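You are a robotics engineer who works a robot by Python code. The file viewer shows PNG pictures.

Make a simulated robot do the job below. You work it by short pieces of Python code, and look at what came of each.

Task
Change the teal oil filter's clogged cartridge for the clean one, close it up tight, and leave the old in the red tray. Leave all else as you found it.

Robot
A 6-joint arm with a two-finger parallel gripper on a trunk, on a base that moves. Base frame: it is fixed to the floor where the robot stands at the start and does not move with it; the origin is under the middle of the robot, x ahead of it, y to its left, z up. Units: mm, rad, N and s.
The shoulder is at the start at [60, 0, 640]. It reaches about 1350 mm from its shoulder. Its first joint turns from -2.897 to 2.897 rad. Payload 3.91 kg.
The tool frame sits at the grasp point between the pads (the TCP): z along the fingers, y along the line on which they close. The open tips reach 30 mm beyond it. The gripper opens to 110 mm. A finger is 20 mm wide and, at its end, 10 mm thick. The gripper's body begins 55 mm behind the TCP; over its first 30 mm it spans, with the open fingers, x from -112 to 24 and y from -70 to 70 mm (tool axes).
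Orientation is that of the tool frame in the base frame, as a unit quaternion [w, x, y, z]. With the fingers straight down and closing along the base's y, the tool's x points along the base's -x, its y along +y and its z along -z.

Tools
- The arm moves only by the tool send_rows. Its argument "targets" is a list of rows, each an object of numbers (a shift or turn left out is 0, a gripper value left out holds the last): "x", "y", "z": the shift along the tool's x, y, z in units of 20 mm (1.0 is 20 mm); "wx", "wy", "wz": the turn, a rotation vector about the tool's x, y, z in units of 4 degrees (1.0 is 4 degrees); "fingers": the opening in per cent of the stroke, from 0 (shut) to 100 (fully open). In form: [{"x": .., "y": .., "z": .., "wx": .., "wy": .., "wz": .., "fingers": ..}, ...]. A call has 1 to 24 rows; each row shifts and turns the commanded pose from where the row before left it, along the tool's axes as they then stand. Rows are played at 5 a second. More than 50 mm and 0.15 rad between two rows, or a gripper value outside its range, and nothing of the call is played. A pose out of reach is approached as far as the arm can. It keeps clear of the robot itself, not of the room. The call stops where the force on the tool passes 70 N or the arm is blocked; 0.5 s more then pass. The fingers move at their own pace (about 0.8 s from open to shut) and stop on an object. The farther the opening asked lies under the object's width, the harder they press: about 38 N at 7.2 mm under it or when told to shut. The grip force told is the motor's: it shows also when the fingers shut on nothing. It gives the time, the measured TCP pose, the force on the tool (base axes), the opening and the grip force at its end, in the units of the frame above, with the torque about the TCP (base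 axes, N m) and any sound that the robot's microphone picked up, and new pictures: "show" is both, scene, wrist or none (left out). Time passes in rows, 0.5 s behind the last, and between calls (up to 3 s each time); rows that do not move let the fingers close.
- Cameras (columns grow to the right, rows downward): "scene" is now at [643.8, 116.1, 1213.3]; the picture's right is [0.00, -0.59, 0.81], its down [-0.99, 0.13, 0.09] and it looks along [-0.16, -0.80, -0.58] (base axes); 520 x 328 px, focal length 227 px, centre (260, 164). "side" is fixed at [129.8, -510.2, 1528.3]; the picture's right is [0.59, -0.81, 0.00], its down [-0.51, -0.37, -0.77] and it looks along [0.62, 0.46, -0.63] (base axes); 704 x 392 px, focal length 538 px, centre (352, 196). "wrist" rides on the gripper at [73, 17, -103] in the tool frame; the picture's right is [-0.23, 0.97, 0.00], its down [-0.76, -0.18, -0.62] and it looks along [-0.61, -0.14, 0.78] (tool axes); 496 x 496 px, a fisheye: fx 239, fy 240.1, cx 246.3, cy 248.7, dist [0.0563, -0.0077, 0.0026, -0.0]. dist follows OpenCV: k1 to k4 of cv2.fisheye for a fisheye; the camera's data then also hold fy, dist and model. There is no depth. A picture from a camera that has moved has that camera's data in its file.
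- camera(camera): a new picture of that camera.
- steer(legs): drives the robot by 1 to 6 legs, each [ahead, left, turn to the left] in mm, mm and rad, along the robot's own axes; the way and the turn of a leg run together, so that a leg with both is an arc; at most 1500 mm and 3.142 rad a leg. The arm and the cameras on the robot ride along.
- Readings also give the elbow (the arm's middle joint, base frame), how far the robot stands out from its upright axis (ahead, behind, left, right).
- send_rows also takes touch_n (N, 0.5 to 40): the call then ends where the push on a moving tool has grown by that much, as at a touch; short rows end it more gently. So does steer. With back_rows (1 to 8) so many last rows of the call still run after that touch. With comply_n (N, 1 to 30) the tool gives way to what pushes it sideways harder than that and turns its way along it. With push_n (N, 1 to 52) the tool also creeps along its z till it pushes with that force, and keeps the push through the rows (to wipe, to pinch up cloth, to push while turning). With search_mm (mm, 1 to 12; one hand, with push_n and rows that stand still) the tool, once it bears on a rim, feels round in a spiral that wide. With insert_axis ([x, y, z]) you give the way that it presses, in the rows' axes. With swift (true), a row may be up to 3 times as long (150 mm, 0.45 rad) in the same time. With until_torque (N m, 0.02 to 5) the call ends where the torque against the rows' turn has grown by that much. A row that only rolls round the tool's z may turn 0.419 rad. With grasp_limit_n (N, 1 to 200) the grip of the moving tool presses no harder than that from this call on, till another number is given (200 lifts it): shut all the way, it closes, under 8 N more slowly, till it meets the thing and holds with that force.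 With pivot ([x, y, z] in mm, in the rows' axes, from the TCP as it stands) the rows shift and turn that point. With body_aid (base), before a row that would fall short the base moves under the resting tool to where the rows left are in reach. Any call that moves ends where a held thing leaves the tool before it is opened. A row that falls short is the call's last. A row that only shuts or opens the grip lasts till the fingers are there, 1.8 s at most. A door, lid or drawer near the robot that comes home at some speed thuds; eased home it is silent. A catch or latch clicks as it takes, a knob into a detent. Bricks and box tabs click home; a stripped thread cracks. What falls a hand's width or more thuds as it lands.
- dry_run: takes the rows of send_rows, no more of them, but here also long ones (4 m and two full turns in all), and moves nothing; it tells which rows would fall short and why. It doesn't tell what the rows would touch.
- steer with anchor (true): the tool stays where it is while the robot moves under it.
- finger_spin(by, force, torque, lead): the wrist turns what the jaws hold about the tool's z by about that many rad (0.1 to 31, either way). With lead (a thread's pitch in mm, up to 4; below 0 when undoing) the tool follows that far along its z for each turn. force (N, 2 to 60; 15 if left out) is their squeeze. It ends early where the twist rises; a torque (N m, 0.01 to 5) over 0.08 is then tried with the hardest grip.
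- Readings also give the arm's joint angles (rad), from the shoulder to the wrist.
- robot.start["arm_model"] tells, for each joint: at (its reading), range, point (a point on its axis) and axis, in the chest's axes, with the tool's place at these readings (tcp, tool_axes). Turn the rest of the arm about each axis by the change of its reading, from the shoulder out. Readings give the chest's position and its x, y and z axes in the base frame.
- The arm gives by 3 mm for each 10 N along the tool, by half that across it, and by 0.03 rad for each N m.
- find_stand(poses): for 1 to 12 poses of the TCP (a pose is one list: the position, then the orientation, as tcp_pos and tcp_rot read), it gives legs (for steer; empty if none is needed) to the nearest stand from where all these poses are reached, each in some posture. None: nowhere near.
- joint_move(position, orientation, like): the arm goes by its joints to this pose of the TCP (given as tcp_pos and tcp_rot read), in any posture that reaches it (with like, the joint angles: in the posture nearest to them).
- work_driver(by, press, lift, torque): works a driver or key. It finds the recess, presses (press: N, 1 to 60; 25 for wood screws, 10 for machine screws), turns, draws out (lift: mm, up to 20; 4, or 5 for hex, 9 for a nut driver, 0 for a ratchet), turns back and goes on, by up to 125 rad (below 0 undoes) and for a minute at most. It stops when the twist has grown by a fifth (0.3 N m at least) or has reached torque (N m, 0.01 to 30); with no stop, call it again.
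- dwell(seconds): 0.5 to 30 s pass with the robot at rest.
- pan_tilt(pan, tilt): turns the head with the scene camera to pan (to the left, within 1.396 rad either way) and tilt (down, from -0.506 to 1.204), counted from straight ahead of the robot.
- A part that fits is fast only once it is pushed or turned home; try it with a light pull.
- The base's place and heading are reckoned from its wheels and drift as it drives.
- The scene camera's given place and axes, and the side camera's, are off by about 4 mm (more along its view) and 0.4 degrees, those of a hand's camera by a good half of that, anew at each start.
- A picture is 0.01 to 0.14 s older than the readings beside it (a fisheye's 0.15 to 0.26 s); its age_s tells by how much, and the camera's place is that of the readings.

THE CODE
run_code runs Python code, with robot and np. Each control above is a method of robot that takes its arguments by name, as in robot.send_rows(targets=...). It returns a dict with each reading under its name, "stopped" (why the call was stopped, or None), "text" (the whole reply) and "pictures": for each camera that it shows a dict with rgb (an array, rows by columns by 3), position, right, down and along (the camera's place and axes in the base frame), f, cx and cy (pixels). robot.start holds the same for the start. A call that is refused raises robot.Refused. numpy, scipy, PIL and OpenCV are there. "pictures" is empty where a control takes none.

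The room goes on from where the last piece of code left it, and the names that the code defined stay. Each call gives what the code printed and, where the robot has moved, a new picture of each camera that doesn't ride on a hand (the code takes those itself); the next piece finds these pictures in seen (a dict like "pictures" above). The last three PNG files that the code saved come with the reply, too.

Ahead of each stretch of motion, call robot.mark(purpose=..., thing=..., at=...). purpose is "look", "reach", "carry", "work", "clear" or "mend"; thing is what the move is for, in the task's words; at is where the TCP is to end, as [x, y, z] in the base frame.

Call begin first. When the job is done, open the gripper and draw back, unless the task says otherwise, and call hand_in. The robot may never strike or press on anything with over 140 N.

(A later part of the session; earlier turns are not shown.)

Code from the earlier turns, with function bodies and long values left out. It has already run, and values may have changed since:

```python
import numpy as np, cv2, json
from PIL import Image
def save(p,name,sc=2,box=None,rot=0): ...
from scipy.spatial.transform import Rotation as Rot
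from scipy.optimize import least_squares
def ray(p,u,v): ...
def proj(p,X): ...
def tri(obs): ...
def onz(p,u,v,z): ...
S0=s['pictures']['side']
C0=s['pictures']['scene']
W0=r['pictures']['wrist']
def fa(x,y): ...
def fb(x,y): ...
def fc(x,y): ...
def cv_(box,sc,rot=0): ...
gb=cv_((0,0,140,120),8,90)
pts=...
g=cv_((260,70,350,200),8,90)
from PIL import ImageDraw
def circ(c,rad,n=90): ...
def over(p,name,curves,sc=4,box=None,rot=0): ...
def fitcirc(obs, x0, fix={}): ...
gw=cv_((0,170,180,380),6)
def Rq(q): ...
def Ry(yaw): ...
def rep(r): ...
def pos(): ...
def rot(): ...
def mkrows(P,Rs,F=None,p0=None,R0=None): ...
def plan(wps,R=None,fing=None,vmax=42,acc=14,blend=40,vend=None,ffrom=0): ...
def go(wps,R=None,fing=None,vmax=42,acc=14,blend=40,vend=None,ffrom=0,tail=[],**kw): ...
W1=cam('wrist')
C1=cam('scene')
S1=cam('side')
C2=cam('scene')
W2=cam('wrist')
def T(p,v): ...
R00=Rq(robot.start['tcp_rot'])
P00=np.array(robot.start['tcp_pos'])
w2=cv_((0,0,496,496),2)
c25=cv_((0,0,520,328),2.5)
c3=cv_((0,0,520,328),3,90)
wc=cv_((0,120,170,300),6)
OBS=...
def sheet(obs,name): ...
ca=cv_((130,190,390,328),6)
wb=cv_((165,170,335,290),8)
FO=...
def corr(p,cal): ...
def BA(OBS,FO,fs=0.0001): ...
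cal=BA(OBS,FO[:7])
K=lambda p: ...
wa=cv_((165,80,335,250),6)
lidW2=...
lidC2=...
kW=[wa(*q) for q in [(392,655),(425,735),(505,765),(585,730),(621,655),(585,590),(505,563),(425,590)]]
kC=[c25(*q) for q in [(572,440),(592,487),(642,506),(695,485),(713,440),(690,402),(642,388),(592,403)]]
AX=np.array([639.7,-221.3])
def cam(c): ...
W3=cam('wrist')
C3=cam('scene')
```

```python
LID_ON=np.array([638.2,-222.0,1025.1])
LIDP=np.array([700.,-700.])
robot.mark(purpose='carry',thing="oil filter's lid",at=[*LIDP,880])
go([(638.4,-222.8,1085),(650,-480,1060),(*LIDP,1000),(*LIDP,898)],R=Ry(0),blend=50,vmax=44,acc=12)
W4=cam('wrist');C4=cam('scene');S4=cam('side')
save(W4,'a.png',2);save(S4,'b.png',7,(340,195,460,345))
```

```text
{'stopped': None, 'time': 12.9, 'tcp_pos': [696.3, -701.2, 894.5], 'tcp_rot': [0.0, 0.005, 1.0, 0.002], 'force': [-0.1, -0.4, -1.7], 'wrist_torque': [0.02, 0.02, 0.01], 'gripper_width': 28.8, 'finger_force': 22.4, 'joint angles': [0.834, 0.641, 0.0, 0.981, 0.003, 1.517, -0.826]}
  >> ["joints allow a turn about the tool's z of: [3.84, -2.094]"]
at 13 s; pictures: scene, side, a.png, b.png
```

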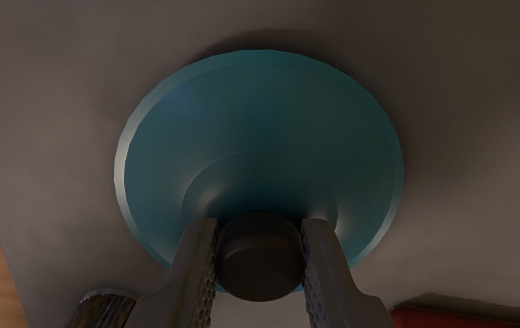

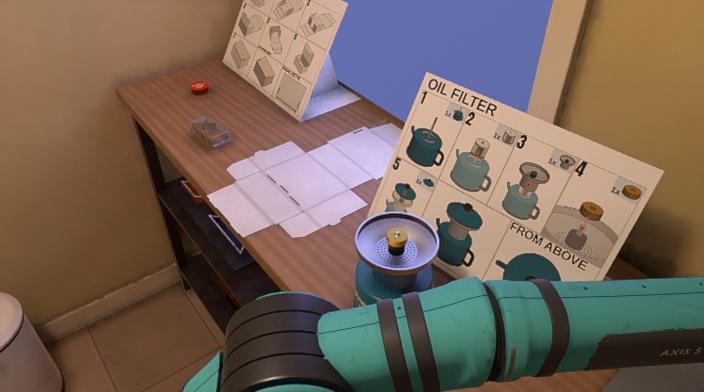

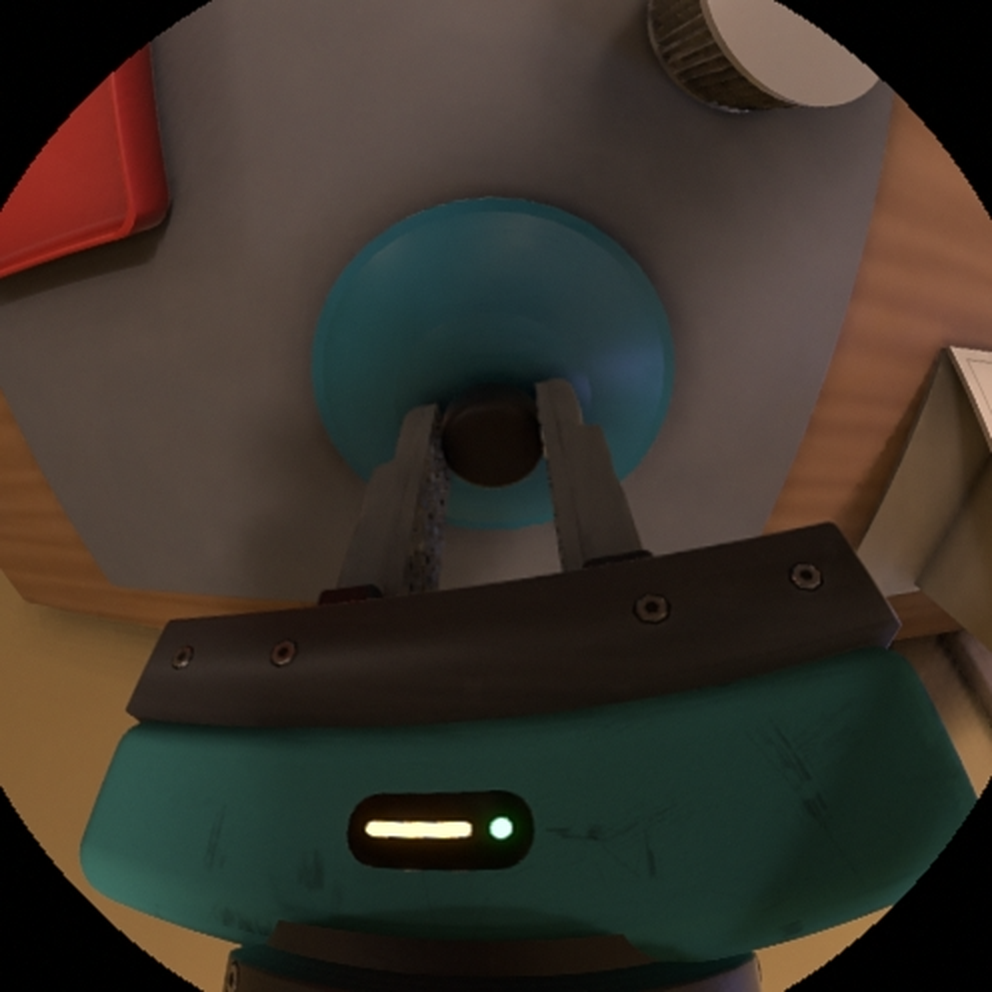

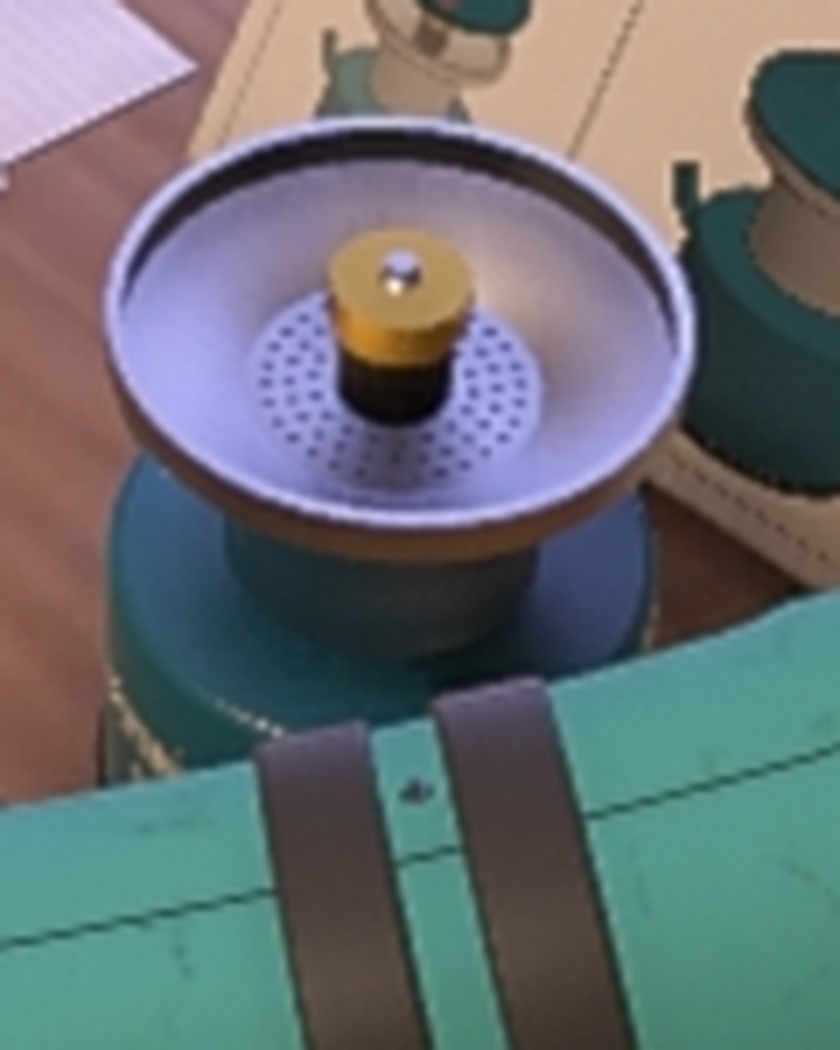

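```python
def down(d,step=2.0,touch=3,**kw):
    n=int(np.ceil(d/step));dz=rot().inv().apply([0,0,-d/n])/20
    return rep(robot.send_rows(targets=[dict(x=float(dz[0]),y=float(dz[1]),z=float(dz[2]))]*n,touch_n=touch,**kw))
down(24,2.4,3)
over(K(S4),'a.png',[circ((*AX,983),15.5),circ((*AX,971),15.5),circ((*AX,951),12),circ((*AX,974),62),circ((*AX,905),36)],10,(350,200,450,300))
```

```text
{'stopped': "stopped in row 5: the force on the tool changed by as much as was asked; the commanded pose now lies on the row's line, as far along as the tool got", 'time': 14.4, 'tcp_pos': [698.4, -701.1, 889.9], 'tcp_rot': [0.001, 0.005, 1.0, 0.001], 'force': [-0.1, 0.1, 0.5], 'wrist_torque': [-0.05, 0.02, -0.02], 'gripper_width': 28.8, 'finger_force': 22.1, 'joint angles': [0.833, 0.642, 0.0, 0.988, 0.003, 1.506, -0.824]}
  >> ["joints allow a turn about the tool's z of: [3.84, -2.094]", "stopped in row 5: the force on the tool changed by as much as was asked; the commanded pose now lies on the row's line, as far along as the tool got"]
at 14 s; pictures: scene, side, a.png
```

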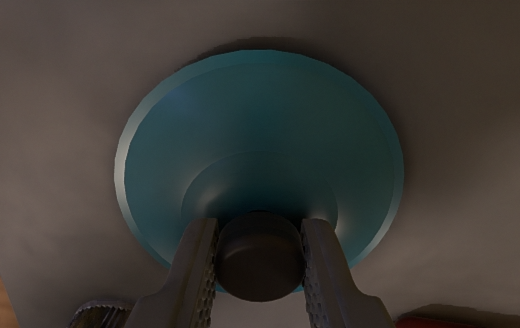

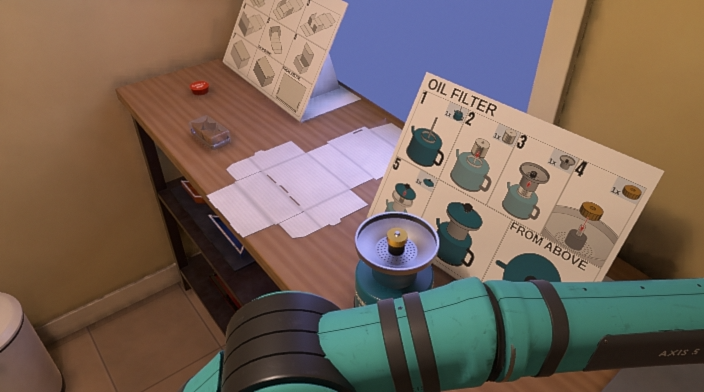

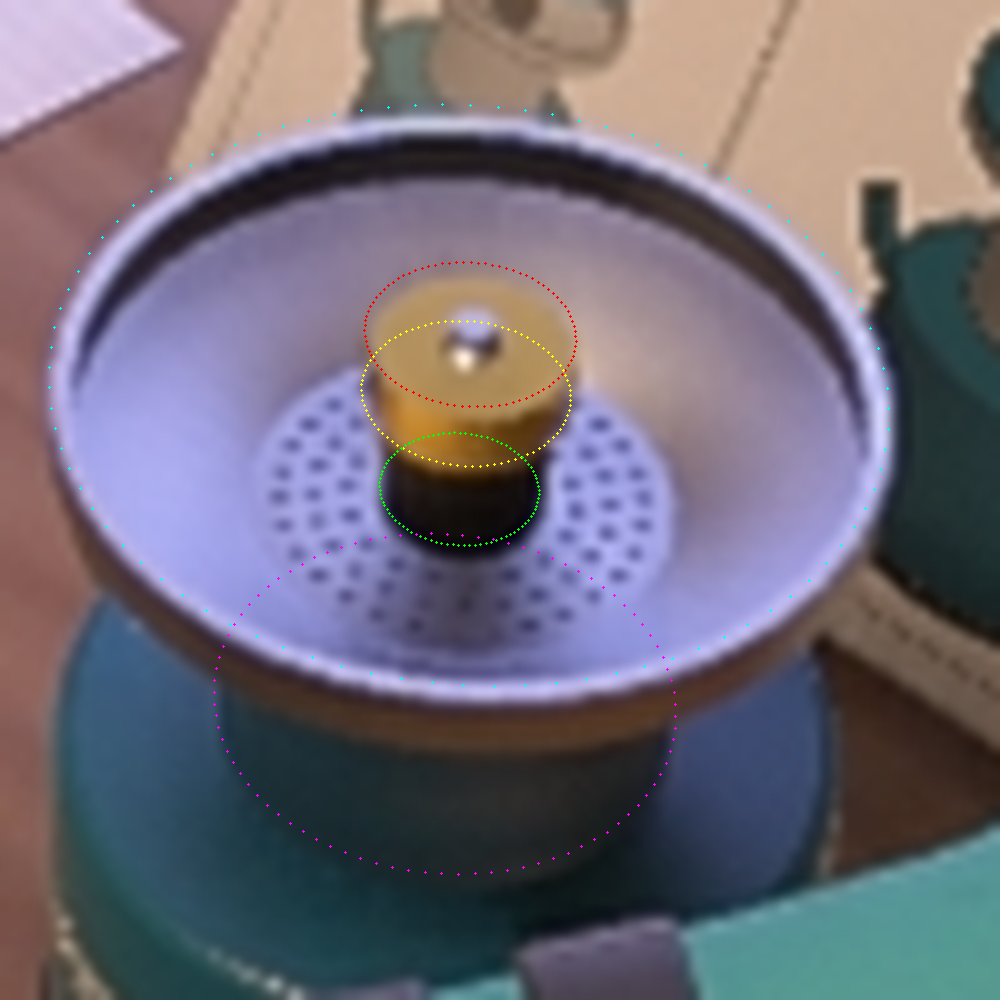

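```python
rep(robot.dwell(seconds=0.5))
W5=cam('wrist');C5=cam('scene')
print(onz(K(W4),*w2(950,347),824), onz(K(W4),*w2(110,582),824))
over(K(W5),'a.png',[circ((589.5,-602.7,872.7),28),circ((589.5,-602.7,825),28)],5,(296,0,496,200))
over(K(C5),'b.png',[circ((589.5,-602.7,872.7),28),circ((589.5,-602.7,825),28)],5,(0,200,200,328))
```

```text
{'stopped': None, 'time': 14.9, 'tcp_pos': [698.4, -701.1, 889.9], 'tcp_rot': [0.001, 0.005, 1.0, 0.002], 'force': [-0.2, 0.3, -0.4], 'wrist_torque': [-0.03, -0.04, 0.0], 'gripper_width': 28.8, 'finger_force': 22.2, 'joint angles': [0.833, 0.642, 0.0, 0.988, 0.003, 1.506, -0.824]}
  >> ['mean force: [-0.41, 0.37, 0.34]']
[ 721.9 -479.   824. ] [ 772.2 -990.6  824. ]
at 15 s; pictures: scene, side, a.png, b.png
```

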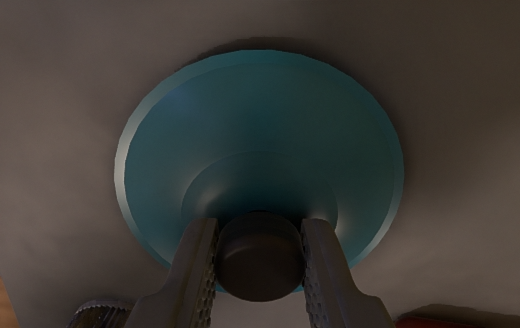

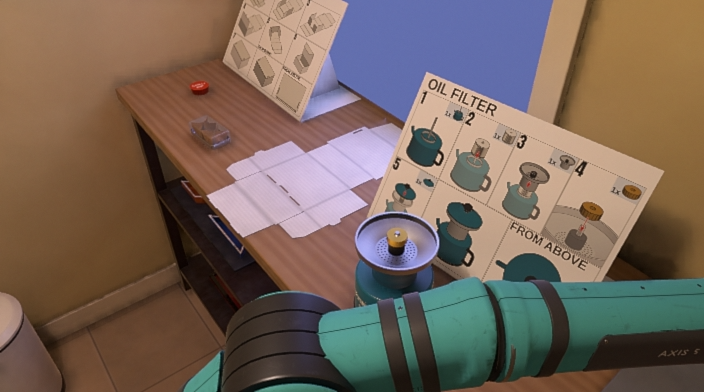

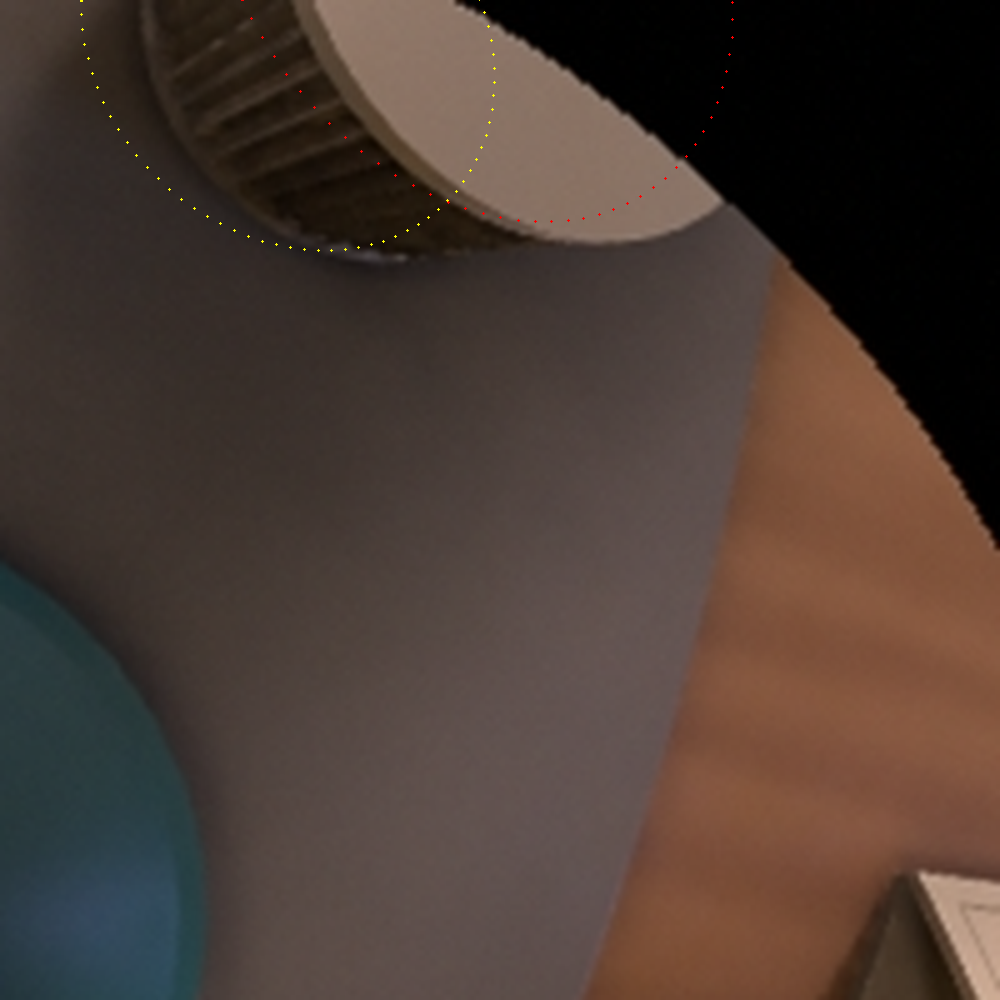

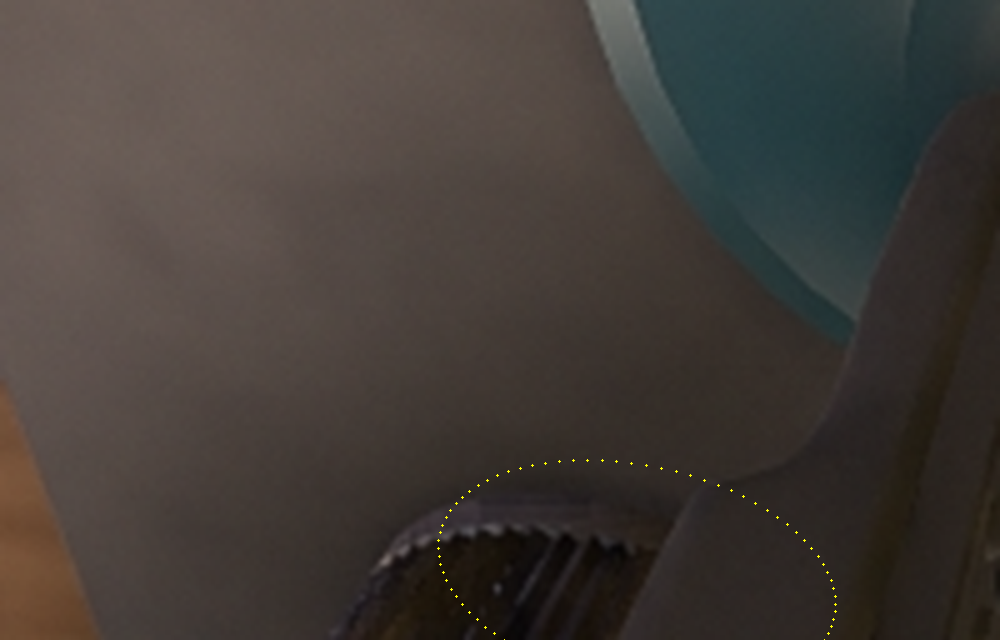

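```python
LID_SET=pos().copy()
robot.mark(purpose='clear',thing="oil filter's lid",at=[698,-701,960])
rep(robot.send_rows(targets=[{'fingers':44}]))
W6=cam('wrist');C6=cam('scene')
robot.mark(purpose='reach',thing="oil filter's nut",at=[*AX,999])
go([(698.4,-701,1000),(655,-480,1075),(*AX,1090),(*AX,1040)],R=Ry(0),blend=60,vmax=46)
W7=cam('wrist');C7=cam('scene');S7=cam('side')
over(K(W7),'a.png',[circ((*AX,981),15)],7,(165,100,335,270))
over(K(C7),'b.png',[circ((*AX,981),15)],4,(110,30,410,300))
```

```text
{'stopped': None, 'time': 15.5, 'tcp_pos': [698.3, -701.2, 890.0], 'tcp_rot': [0.0, 0.005, 1.0, 0.002], 'force': [0.2, 0.0, 0.1], 'wrist_torque': [0.0, 0.01, 0.03], 'gripper_width': 48.8, 'finger_force': 0.2, 'joint angles': [0.833, 0.642, 0.0, 0.988, 0.003, 1.508, -0.824]}
  >> ['mean force: [0.03, -0.13, 0.25]', "joints allow a turn about the tool's z of: [3.84, -2.094]"]
{'stopped': None, 'time': 19.5, 'tcp_pos': [638.5, -220.0, 1037.2], 'tcp_rot': [-0.001, 0.001, 1.0, 0.0], 'force': [0.7, -0.5, 0.0], 'wrist_torque': [-0.01, -0.01, -0.01], 'gripper_width': 48.8, 'finger_force': 0.0, 'joint angles': [0.365, 0.035, 0.0, 1.593, 0.0, 1.513, -0.361]}
  >> ["joints allow a turn about the tool's z of: [3.316, -2.618]"]
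at 20 s; pictures: scene, side, a.png, b.png
```

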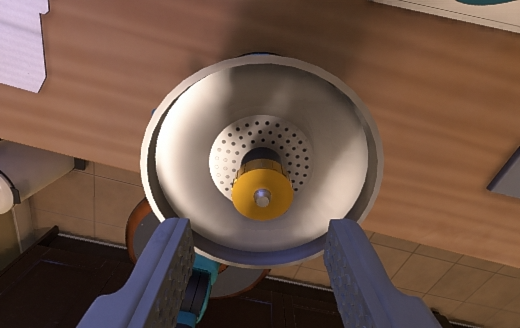

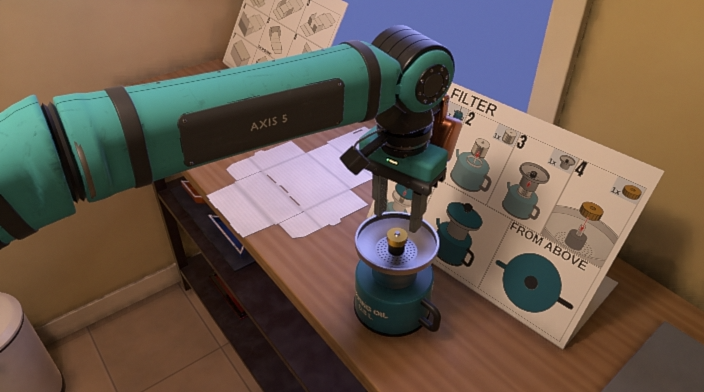

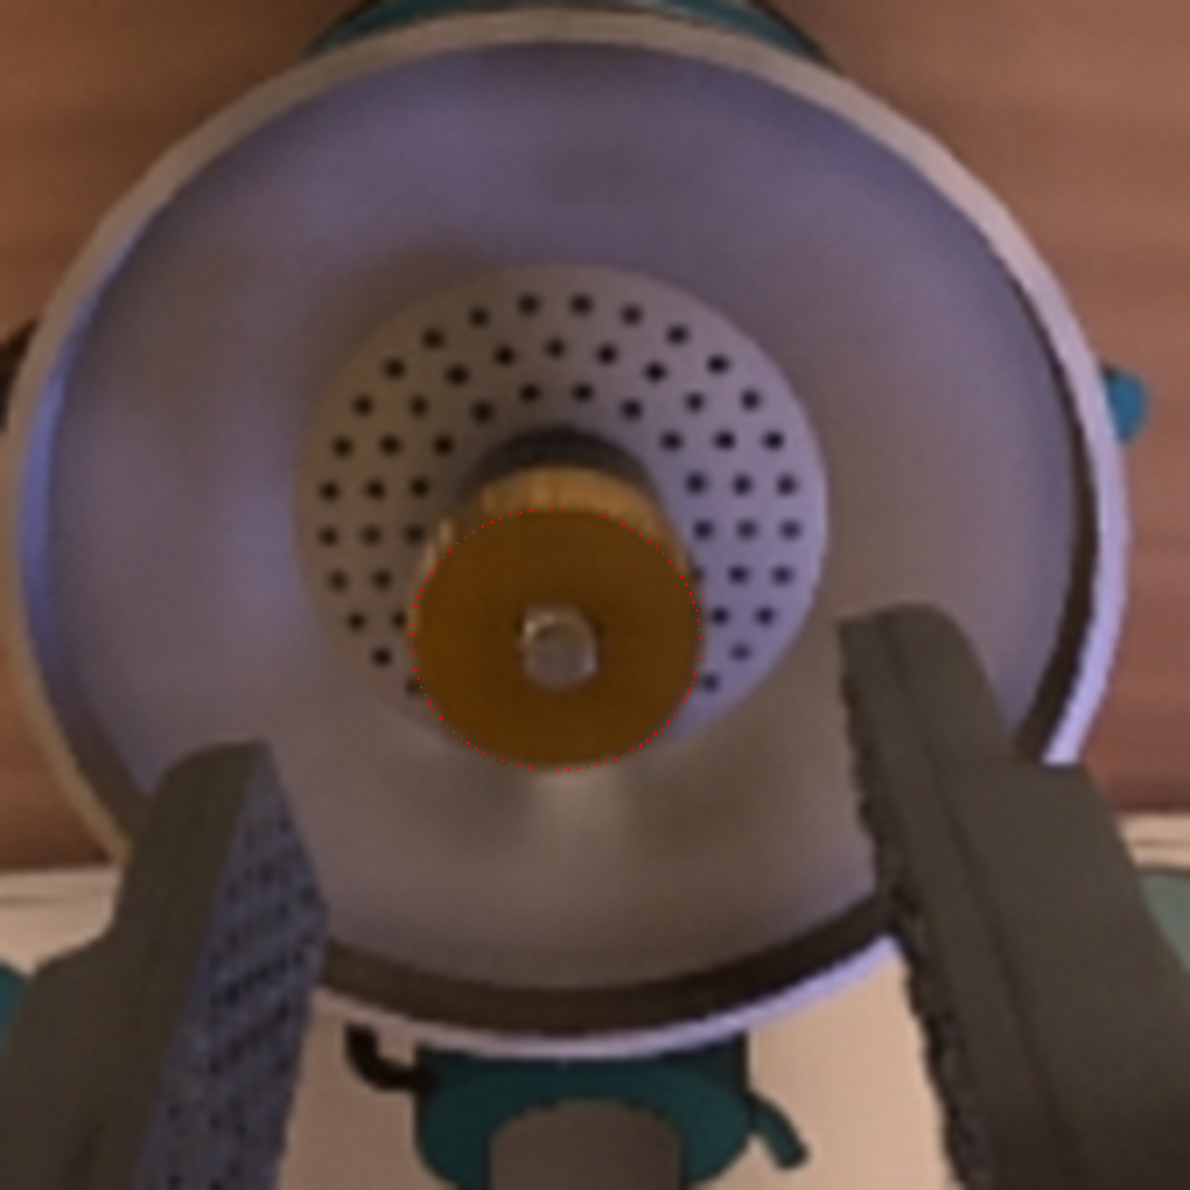

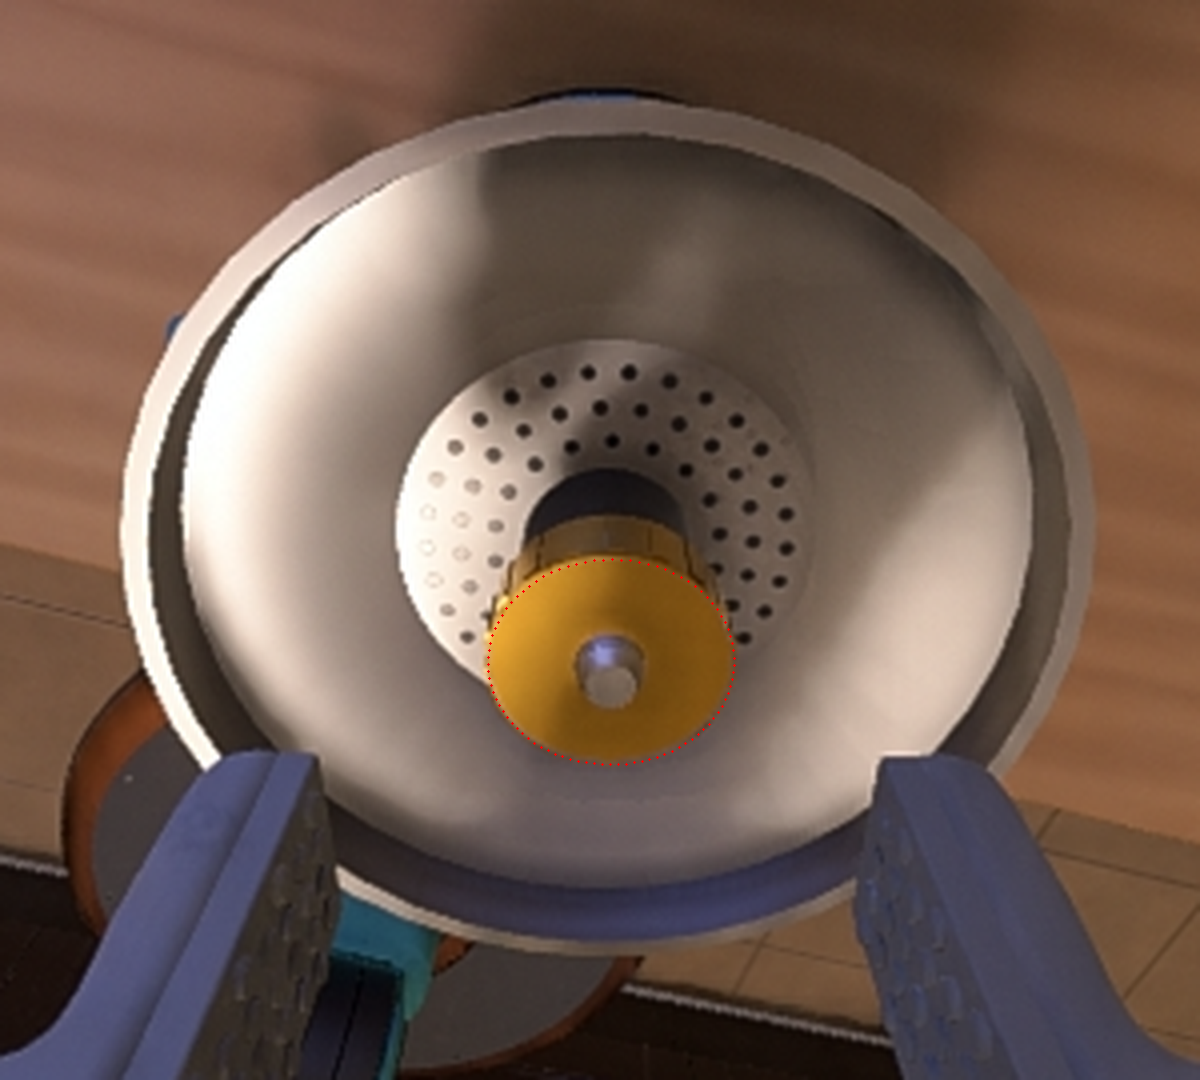

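```python
w7=cv_((165,100,335,270),7);c7=cv_((110,30,410,300),4)
print('rod top',tri([(K(W7),*w7(561,655)),(K(C7),*c7(609,686))]))
print('nut bot',fitcirc([(K(W7),[w7(555,466)]),(K(C7),[c7(610,514)])],[*AX,970,15],{1:AX[1],3:15}))
print('hub bot',fitcirc([(K(W7),[w7(560,428)]),(K(C7),[c7(607,468)])],[*AX,950,12],{1:AX[1],3:12}))
rimW=[w7(*q) for q in [(50,300),(300,62),(550,8),(820,62),(1060,285),(1128,530),(1080,750),(800,1003),(560,1059),(330,1010),(50,750)]]
rimC=[c7(*q) for q in [(120,530),(185,312),(370,155),(600,98),(850,158),(1030,320),(1095,530),(1030,740),(800,912),(610,954),(400,908),(180,735)]]
print('rim',fitcirc([(K(W7),rimW),(K(C7),rimC)],[*AX,972,62]))
go([(*AX,1000.5)],R=Ry(0),vmax=14,acc=7,vend=4)
W8=cam('wrist');C8=cam('scene')
over(K(W8),'a.png',[circ((*AX,981),15)],7,(165,130,335,300))
over(K(C8),'b.png',[circ((*AX,981),15)],5,(150,130,370,328))
```

```text
rod top (array([ 639.5, -220.8,  984.3]), [array([-0.2,  0. ]), array([-0.3, -0. ])])
nut bot (array([ 639.6, -221.3,  968.4,   15. ]), array([0., 0.]))
hub bot (array([ 639.8, -221.3,  945.6,   12. ]), array([ 0., -0.]))
rim (array([ 639.8, -220.9,  970.7,   62.8]), array([ 0.4,  0.3, -0.1,  0.3,  0.1,  0.1,  0.5, -0.3,  1.1,  0.5, -0.2,
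       -0.1, -0.1, -0.4, -0.2, -0.5, -0.6,  0.1,  0.4, -0.9,  0.4, -0.9,
        0.2]))
{'stopped': None, 'time': 20.9, 'tcp_pos': [638.9, -219.7, 1001.4], 'tcp_rot': [0.0, -0.003, 1.0, 0.001], 'force': [0.5, -0.3, 0.1], 'wrist_torque': [0.0, -0.01, 0.01], 'gripper_width': 48.8, 'finger_force': 0.0, 'joint angles': [0.363, 0.037, 0.0, 1.658, 0.0, 1.447, -0.37]}
  >> ["joints allow a turn about the tool's z of: [3.316, -2.618]"]
at 21 s; pictures: scene, side, a.png, b.png
```

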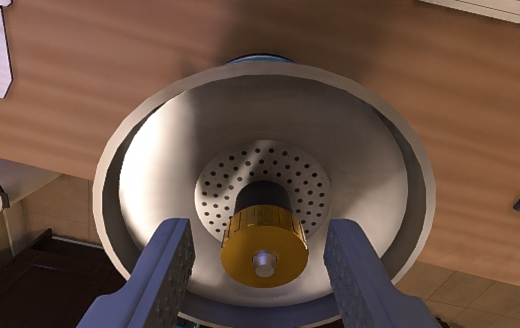

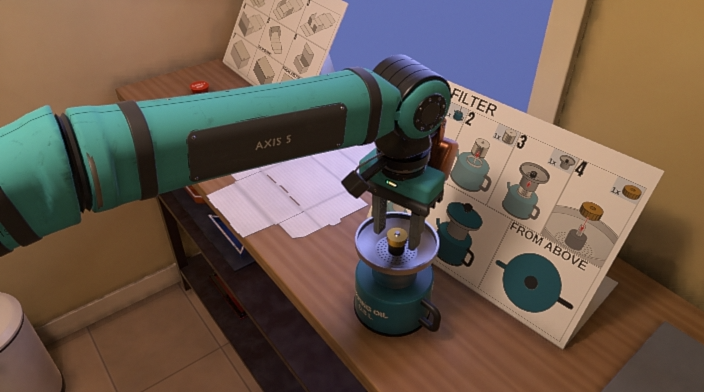

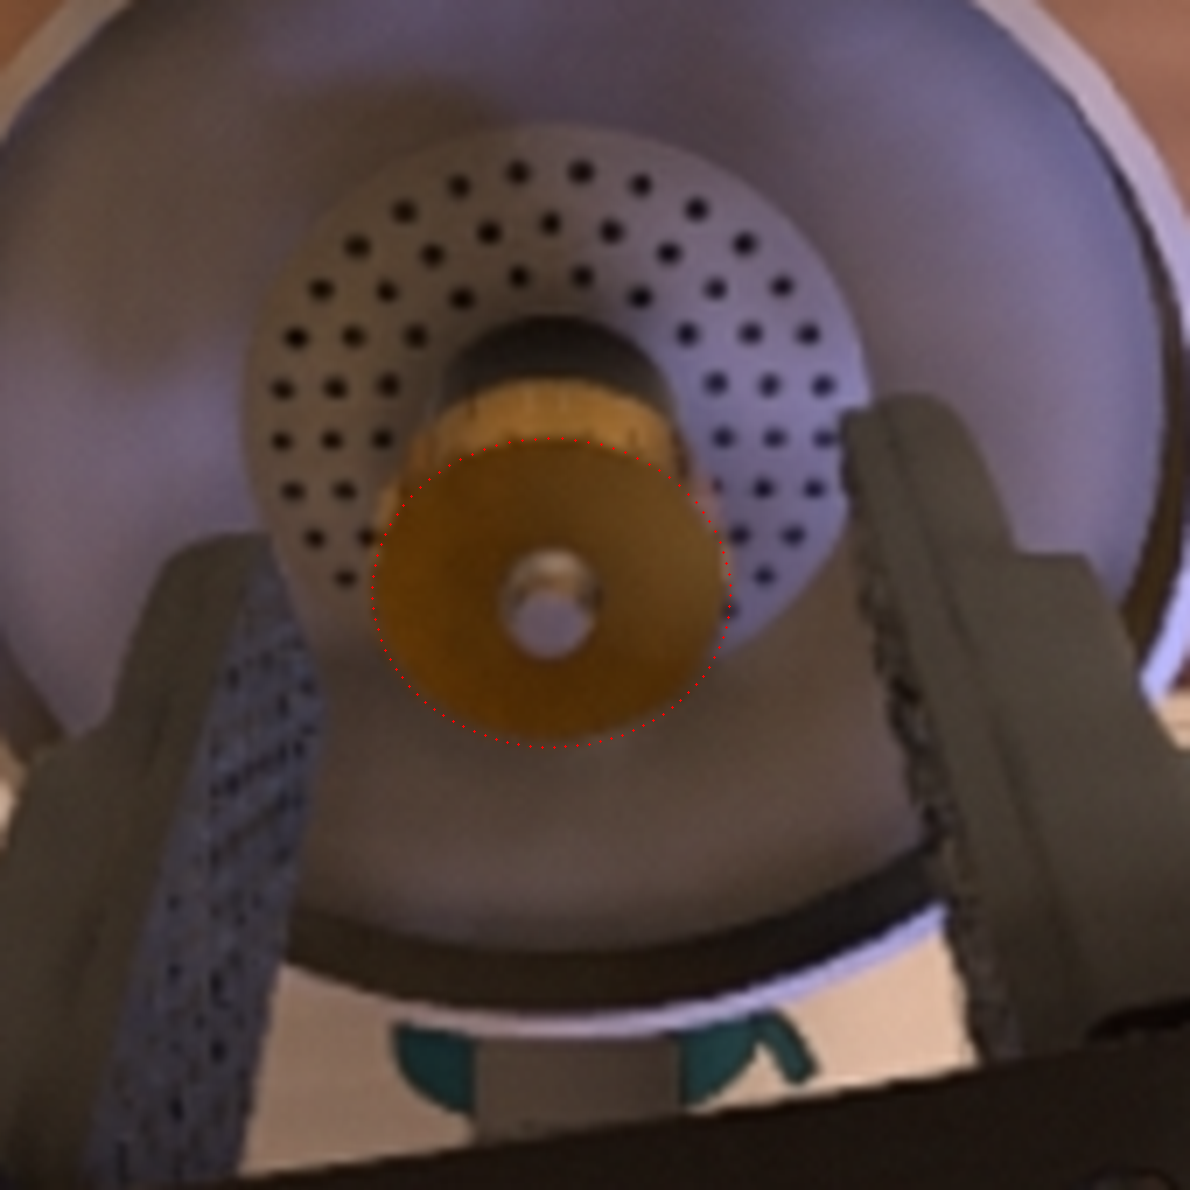

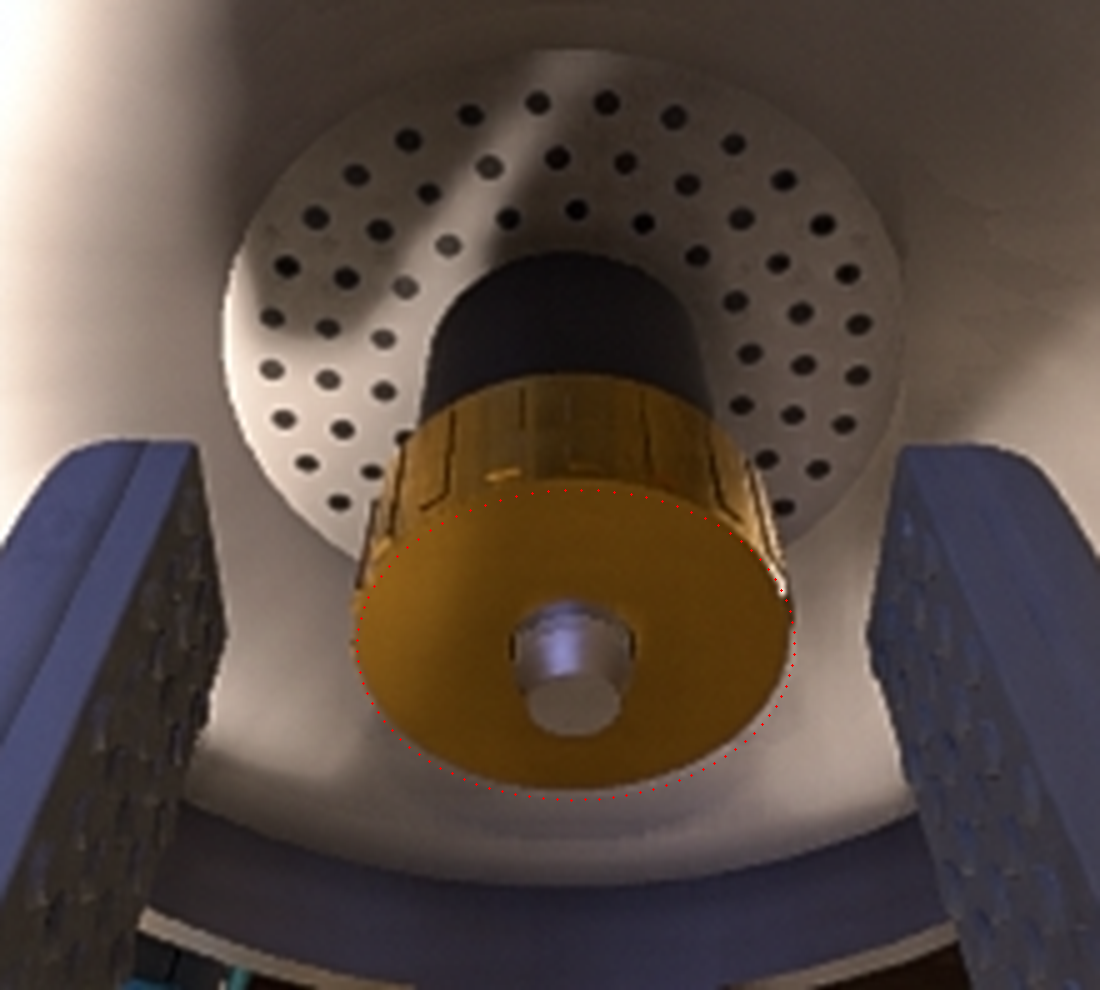

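```python
def shift(d,**k):
    v=rot().inv().apply(d)/20;return dict(x=float(v[0]),y=float(v[1]),z=float(v[2]),**k)
AX=np.array([639.7,-221.0])
robot.mark(purpose='work',thing="oil filter's nut",at=[*AX,1000])
rep(robot.send_rows(targets=[shift([0.8,-1.3,-1.5],fingers=36),{'fingers':0}],grasp_limit_n=35))
rep(robot.send_rows(targets=[{'wz':-1.0},{'wz':-2},{'wz':-2}]))
W9=cam('wrist');C9=cam('scene');S9=cam('side')
over(K(C9),'b.png',[circ((*AX,981),15)],5,(150,130,370,328))
save(np.hstack([S7['rgb'][195:345,340:460],S9['rgb'][195:345,340:460]]),'a.png',5)
```

```text
{'stopped': None, 'time': 21.5, 'tcp_pos': [640.8, -221.8, 1000.9], 'tcp_rot': [0.003, -0.004, 1.0, -0.001], 'force': [0.5, 0.6, 2.9], 'wrist_torque': [0.08, 0.03, -0.01], 'gripper_width': 28.3, 'finger_force': 38.0, 'joint angles': [0.365, 0.035, 0.0, 1.66, -0.002, 1.438, -0.372]}
  >> ["joints allow a turn about the tool's z of: [3.316, -2.618]"]
{'stopped': None, 'time': 22.7, 'tcp_pos': [640.7, -221.6, 1001.0], 'tcp_rot': [0.001, -0.175, 0.985, -0.001], 'force': [-0.5, 3.8, 2.4], 'wrist_torque': [-0.03, 0.01, -0.02], 'gripper_width': 28.3, 'finger_force': 38.0, 'joint angles': [0.365, 0.035, 0.0, 1.66, 0.0, 1.438, -0.717]}
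  >> ["joints allow a turn about the tool's z of: [3.665, -2.269]"]
at 23 s; pictures: scene, side, b.png, a.png
```

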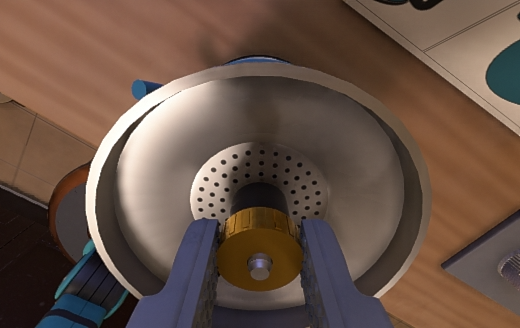

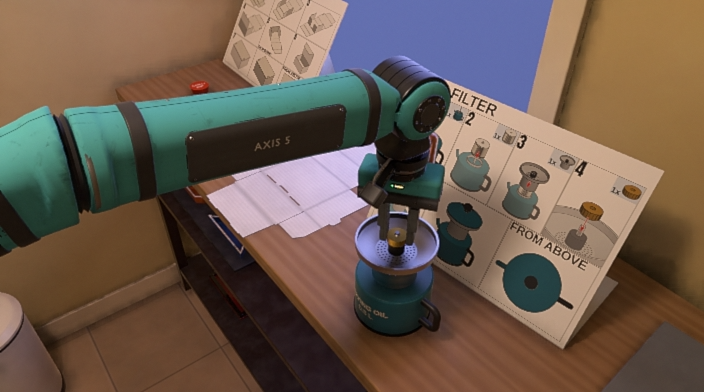

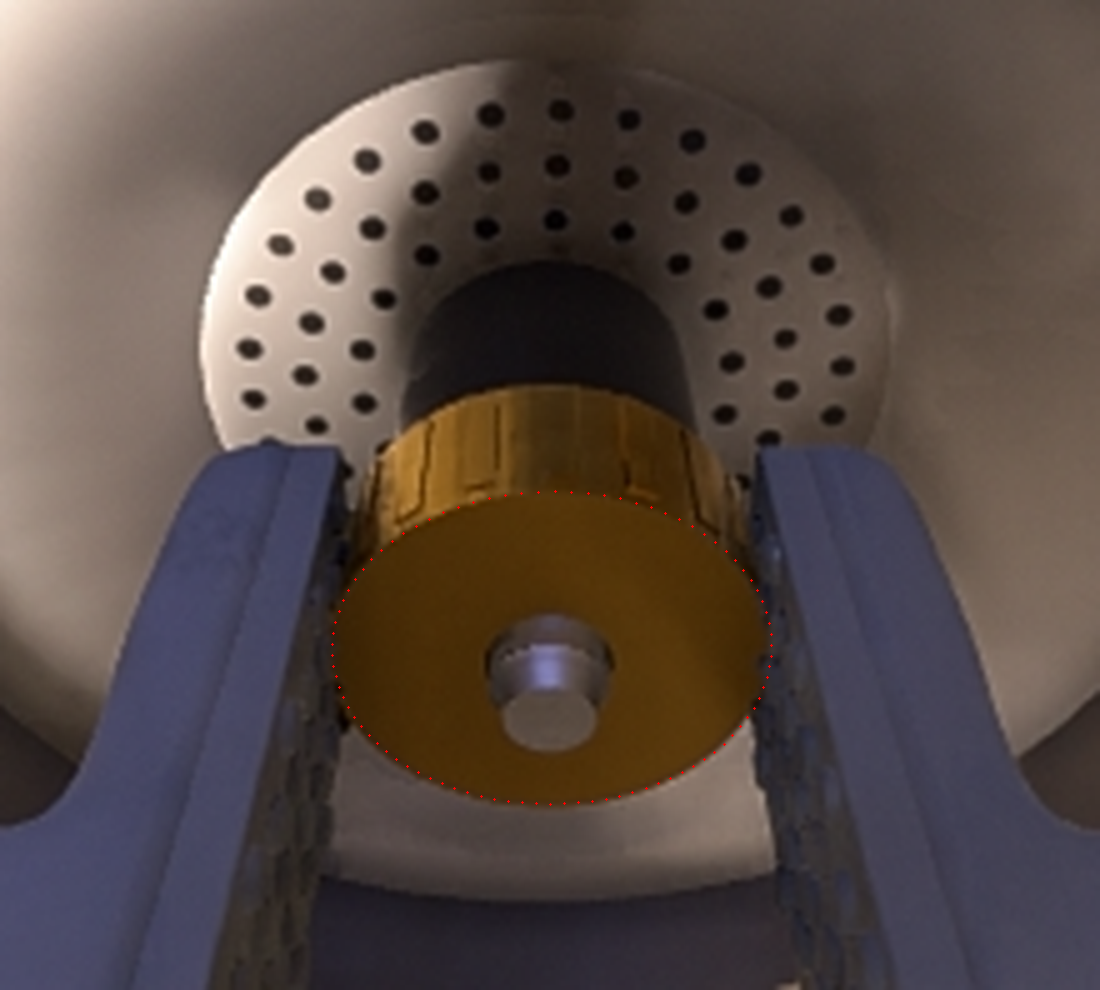

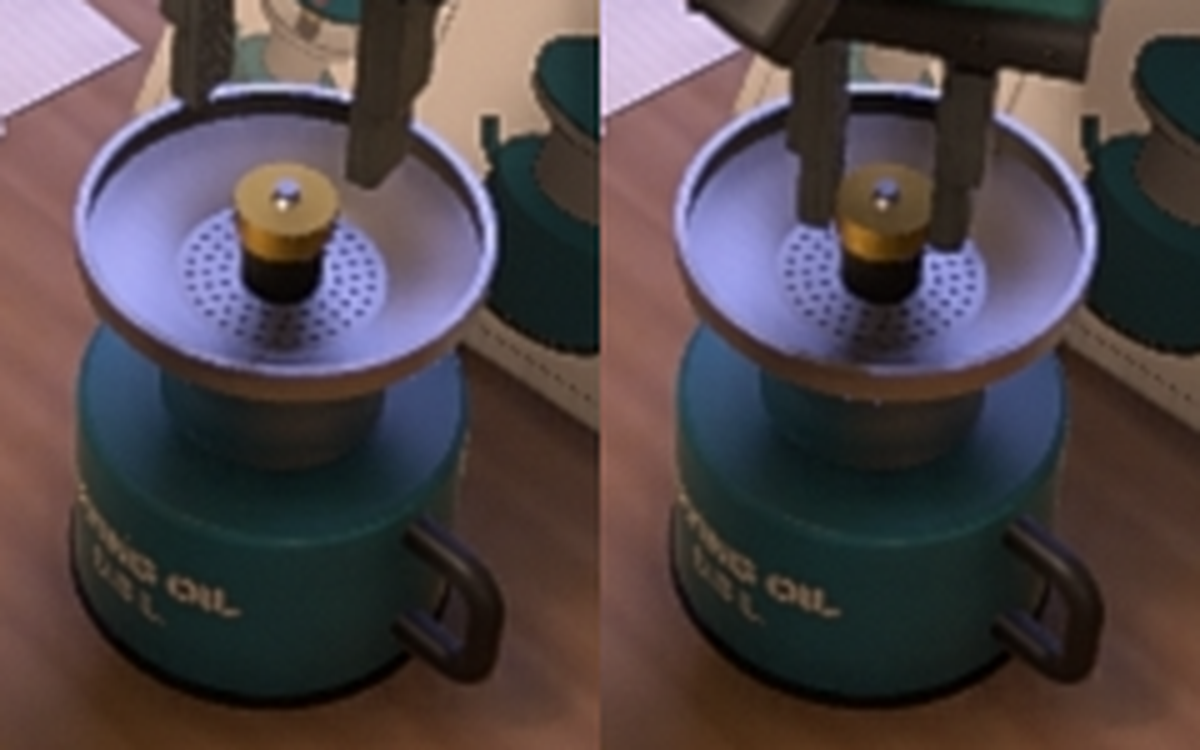

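```python
r=rep(robot.finger_spin(by=-6.3,force=20,lead=-2.0))
W10=cam('wrist');C10=cam('scene');S10=cam('side')
over(K(C10),'b.png',[circ((*AX,983),15)],5,(150,130,370,328))
over(K(W10),'a.png',[circ((*AX,983),15)],7,(165,130,335,300))
```

```text
{'stopped': None, 'time': 45.1, 'tcp_pos': [639.4, -221.2, 1003.7], 'tcp_rot': [0.004, -0.185, 0.983, -0.003], 'force': [-0.2, -0.1, 0.4], 'wrist_torque': [0.0, -0.01, 0.02], 'gripper_width': 44.3, 'finger_force': 0.1, 'joint angles': [0.367, 0.033, 0.0, 1.66, 0.0, 1.436, -0.738]}
  >> ['mean force: [0.58, 0.4, 0.4]', 'fingers rolled: -6.301', 'strokes: 4']
at 45 s; pictures: scene, side, b.png, a.png
```

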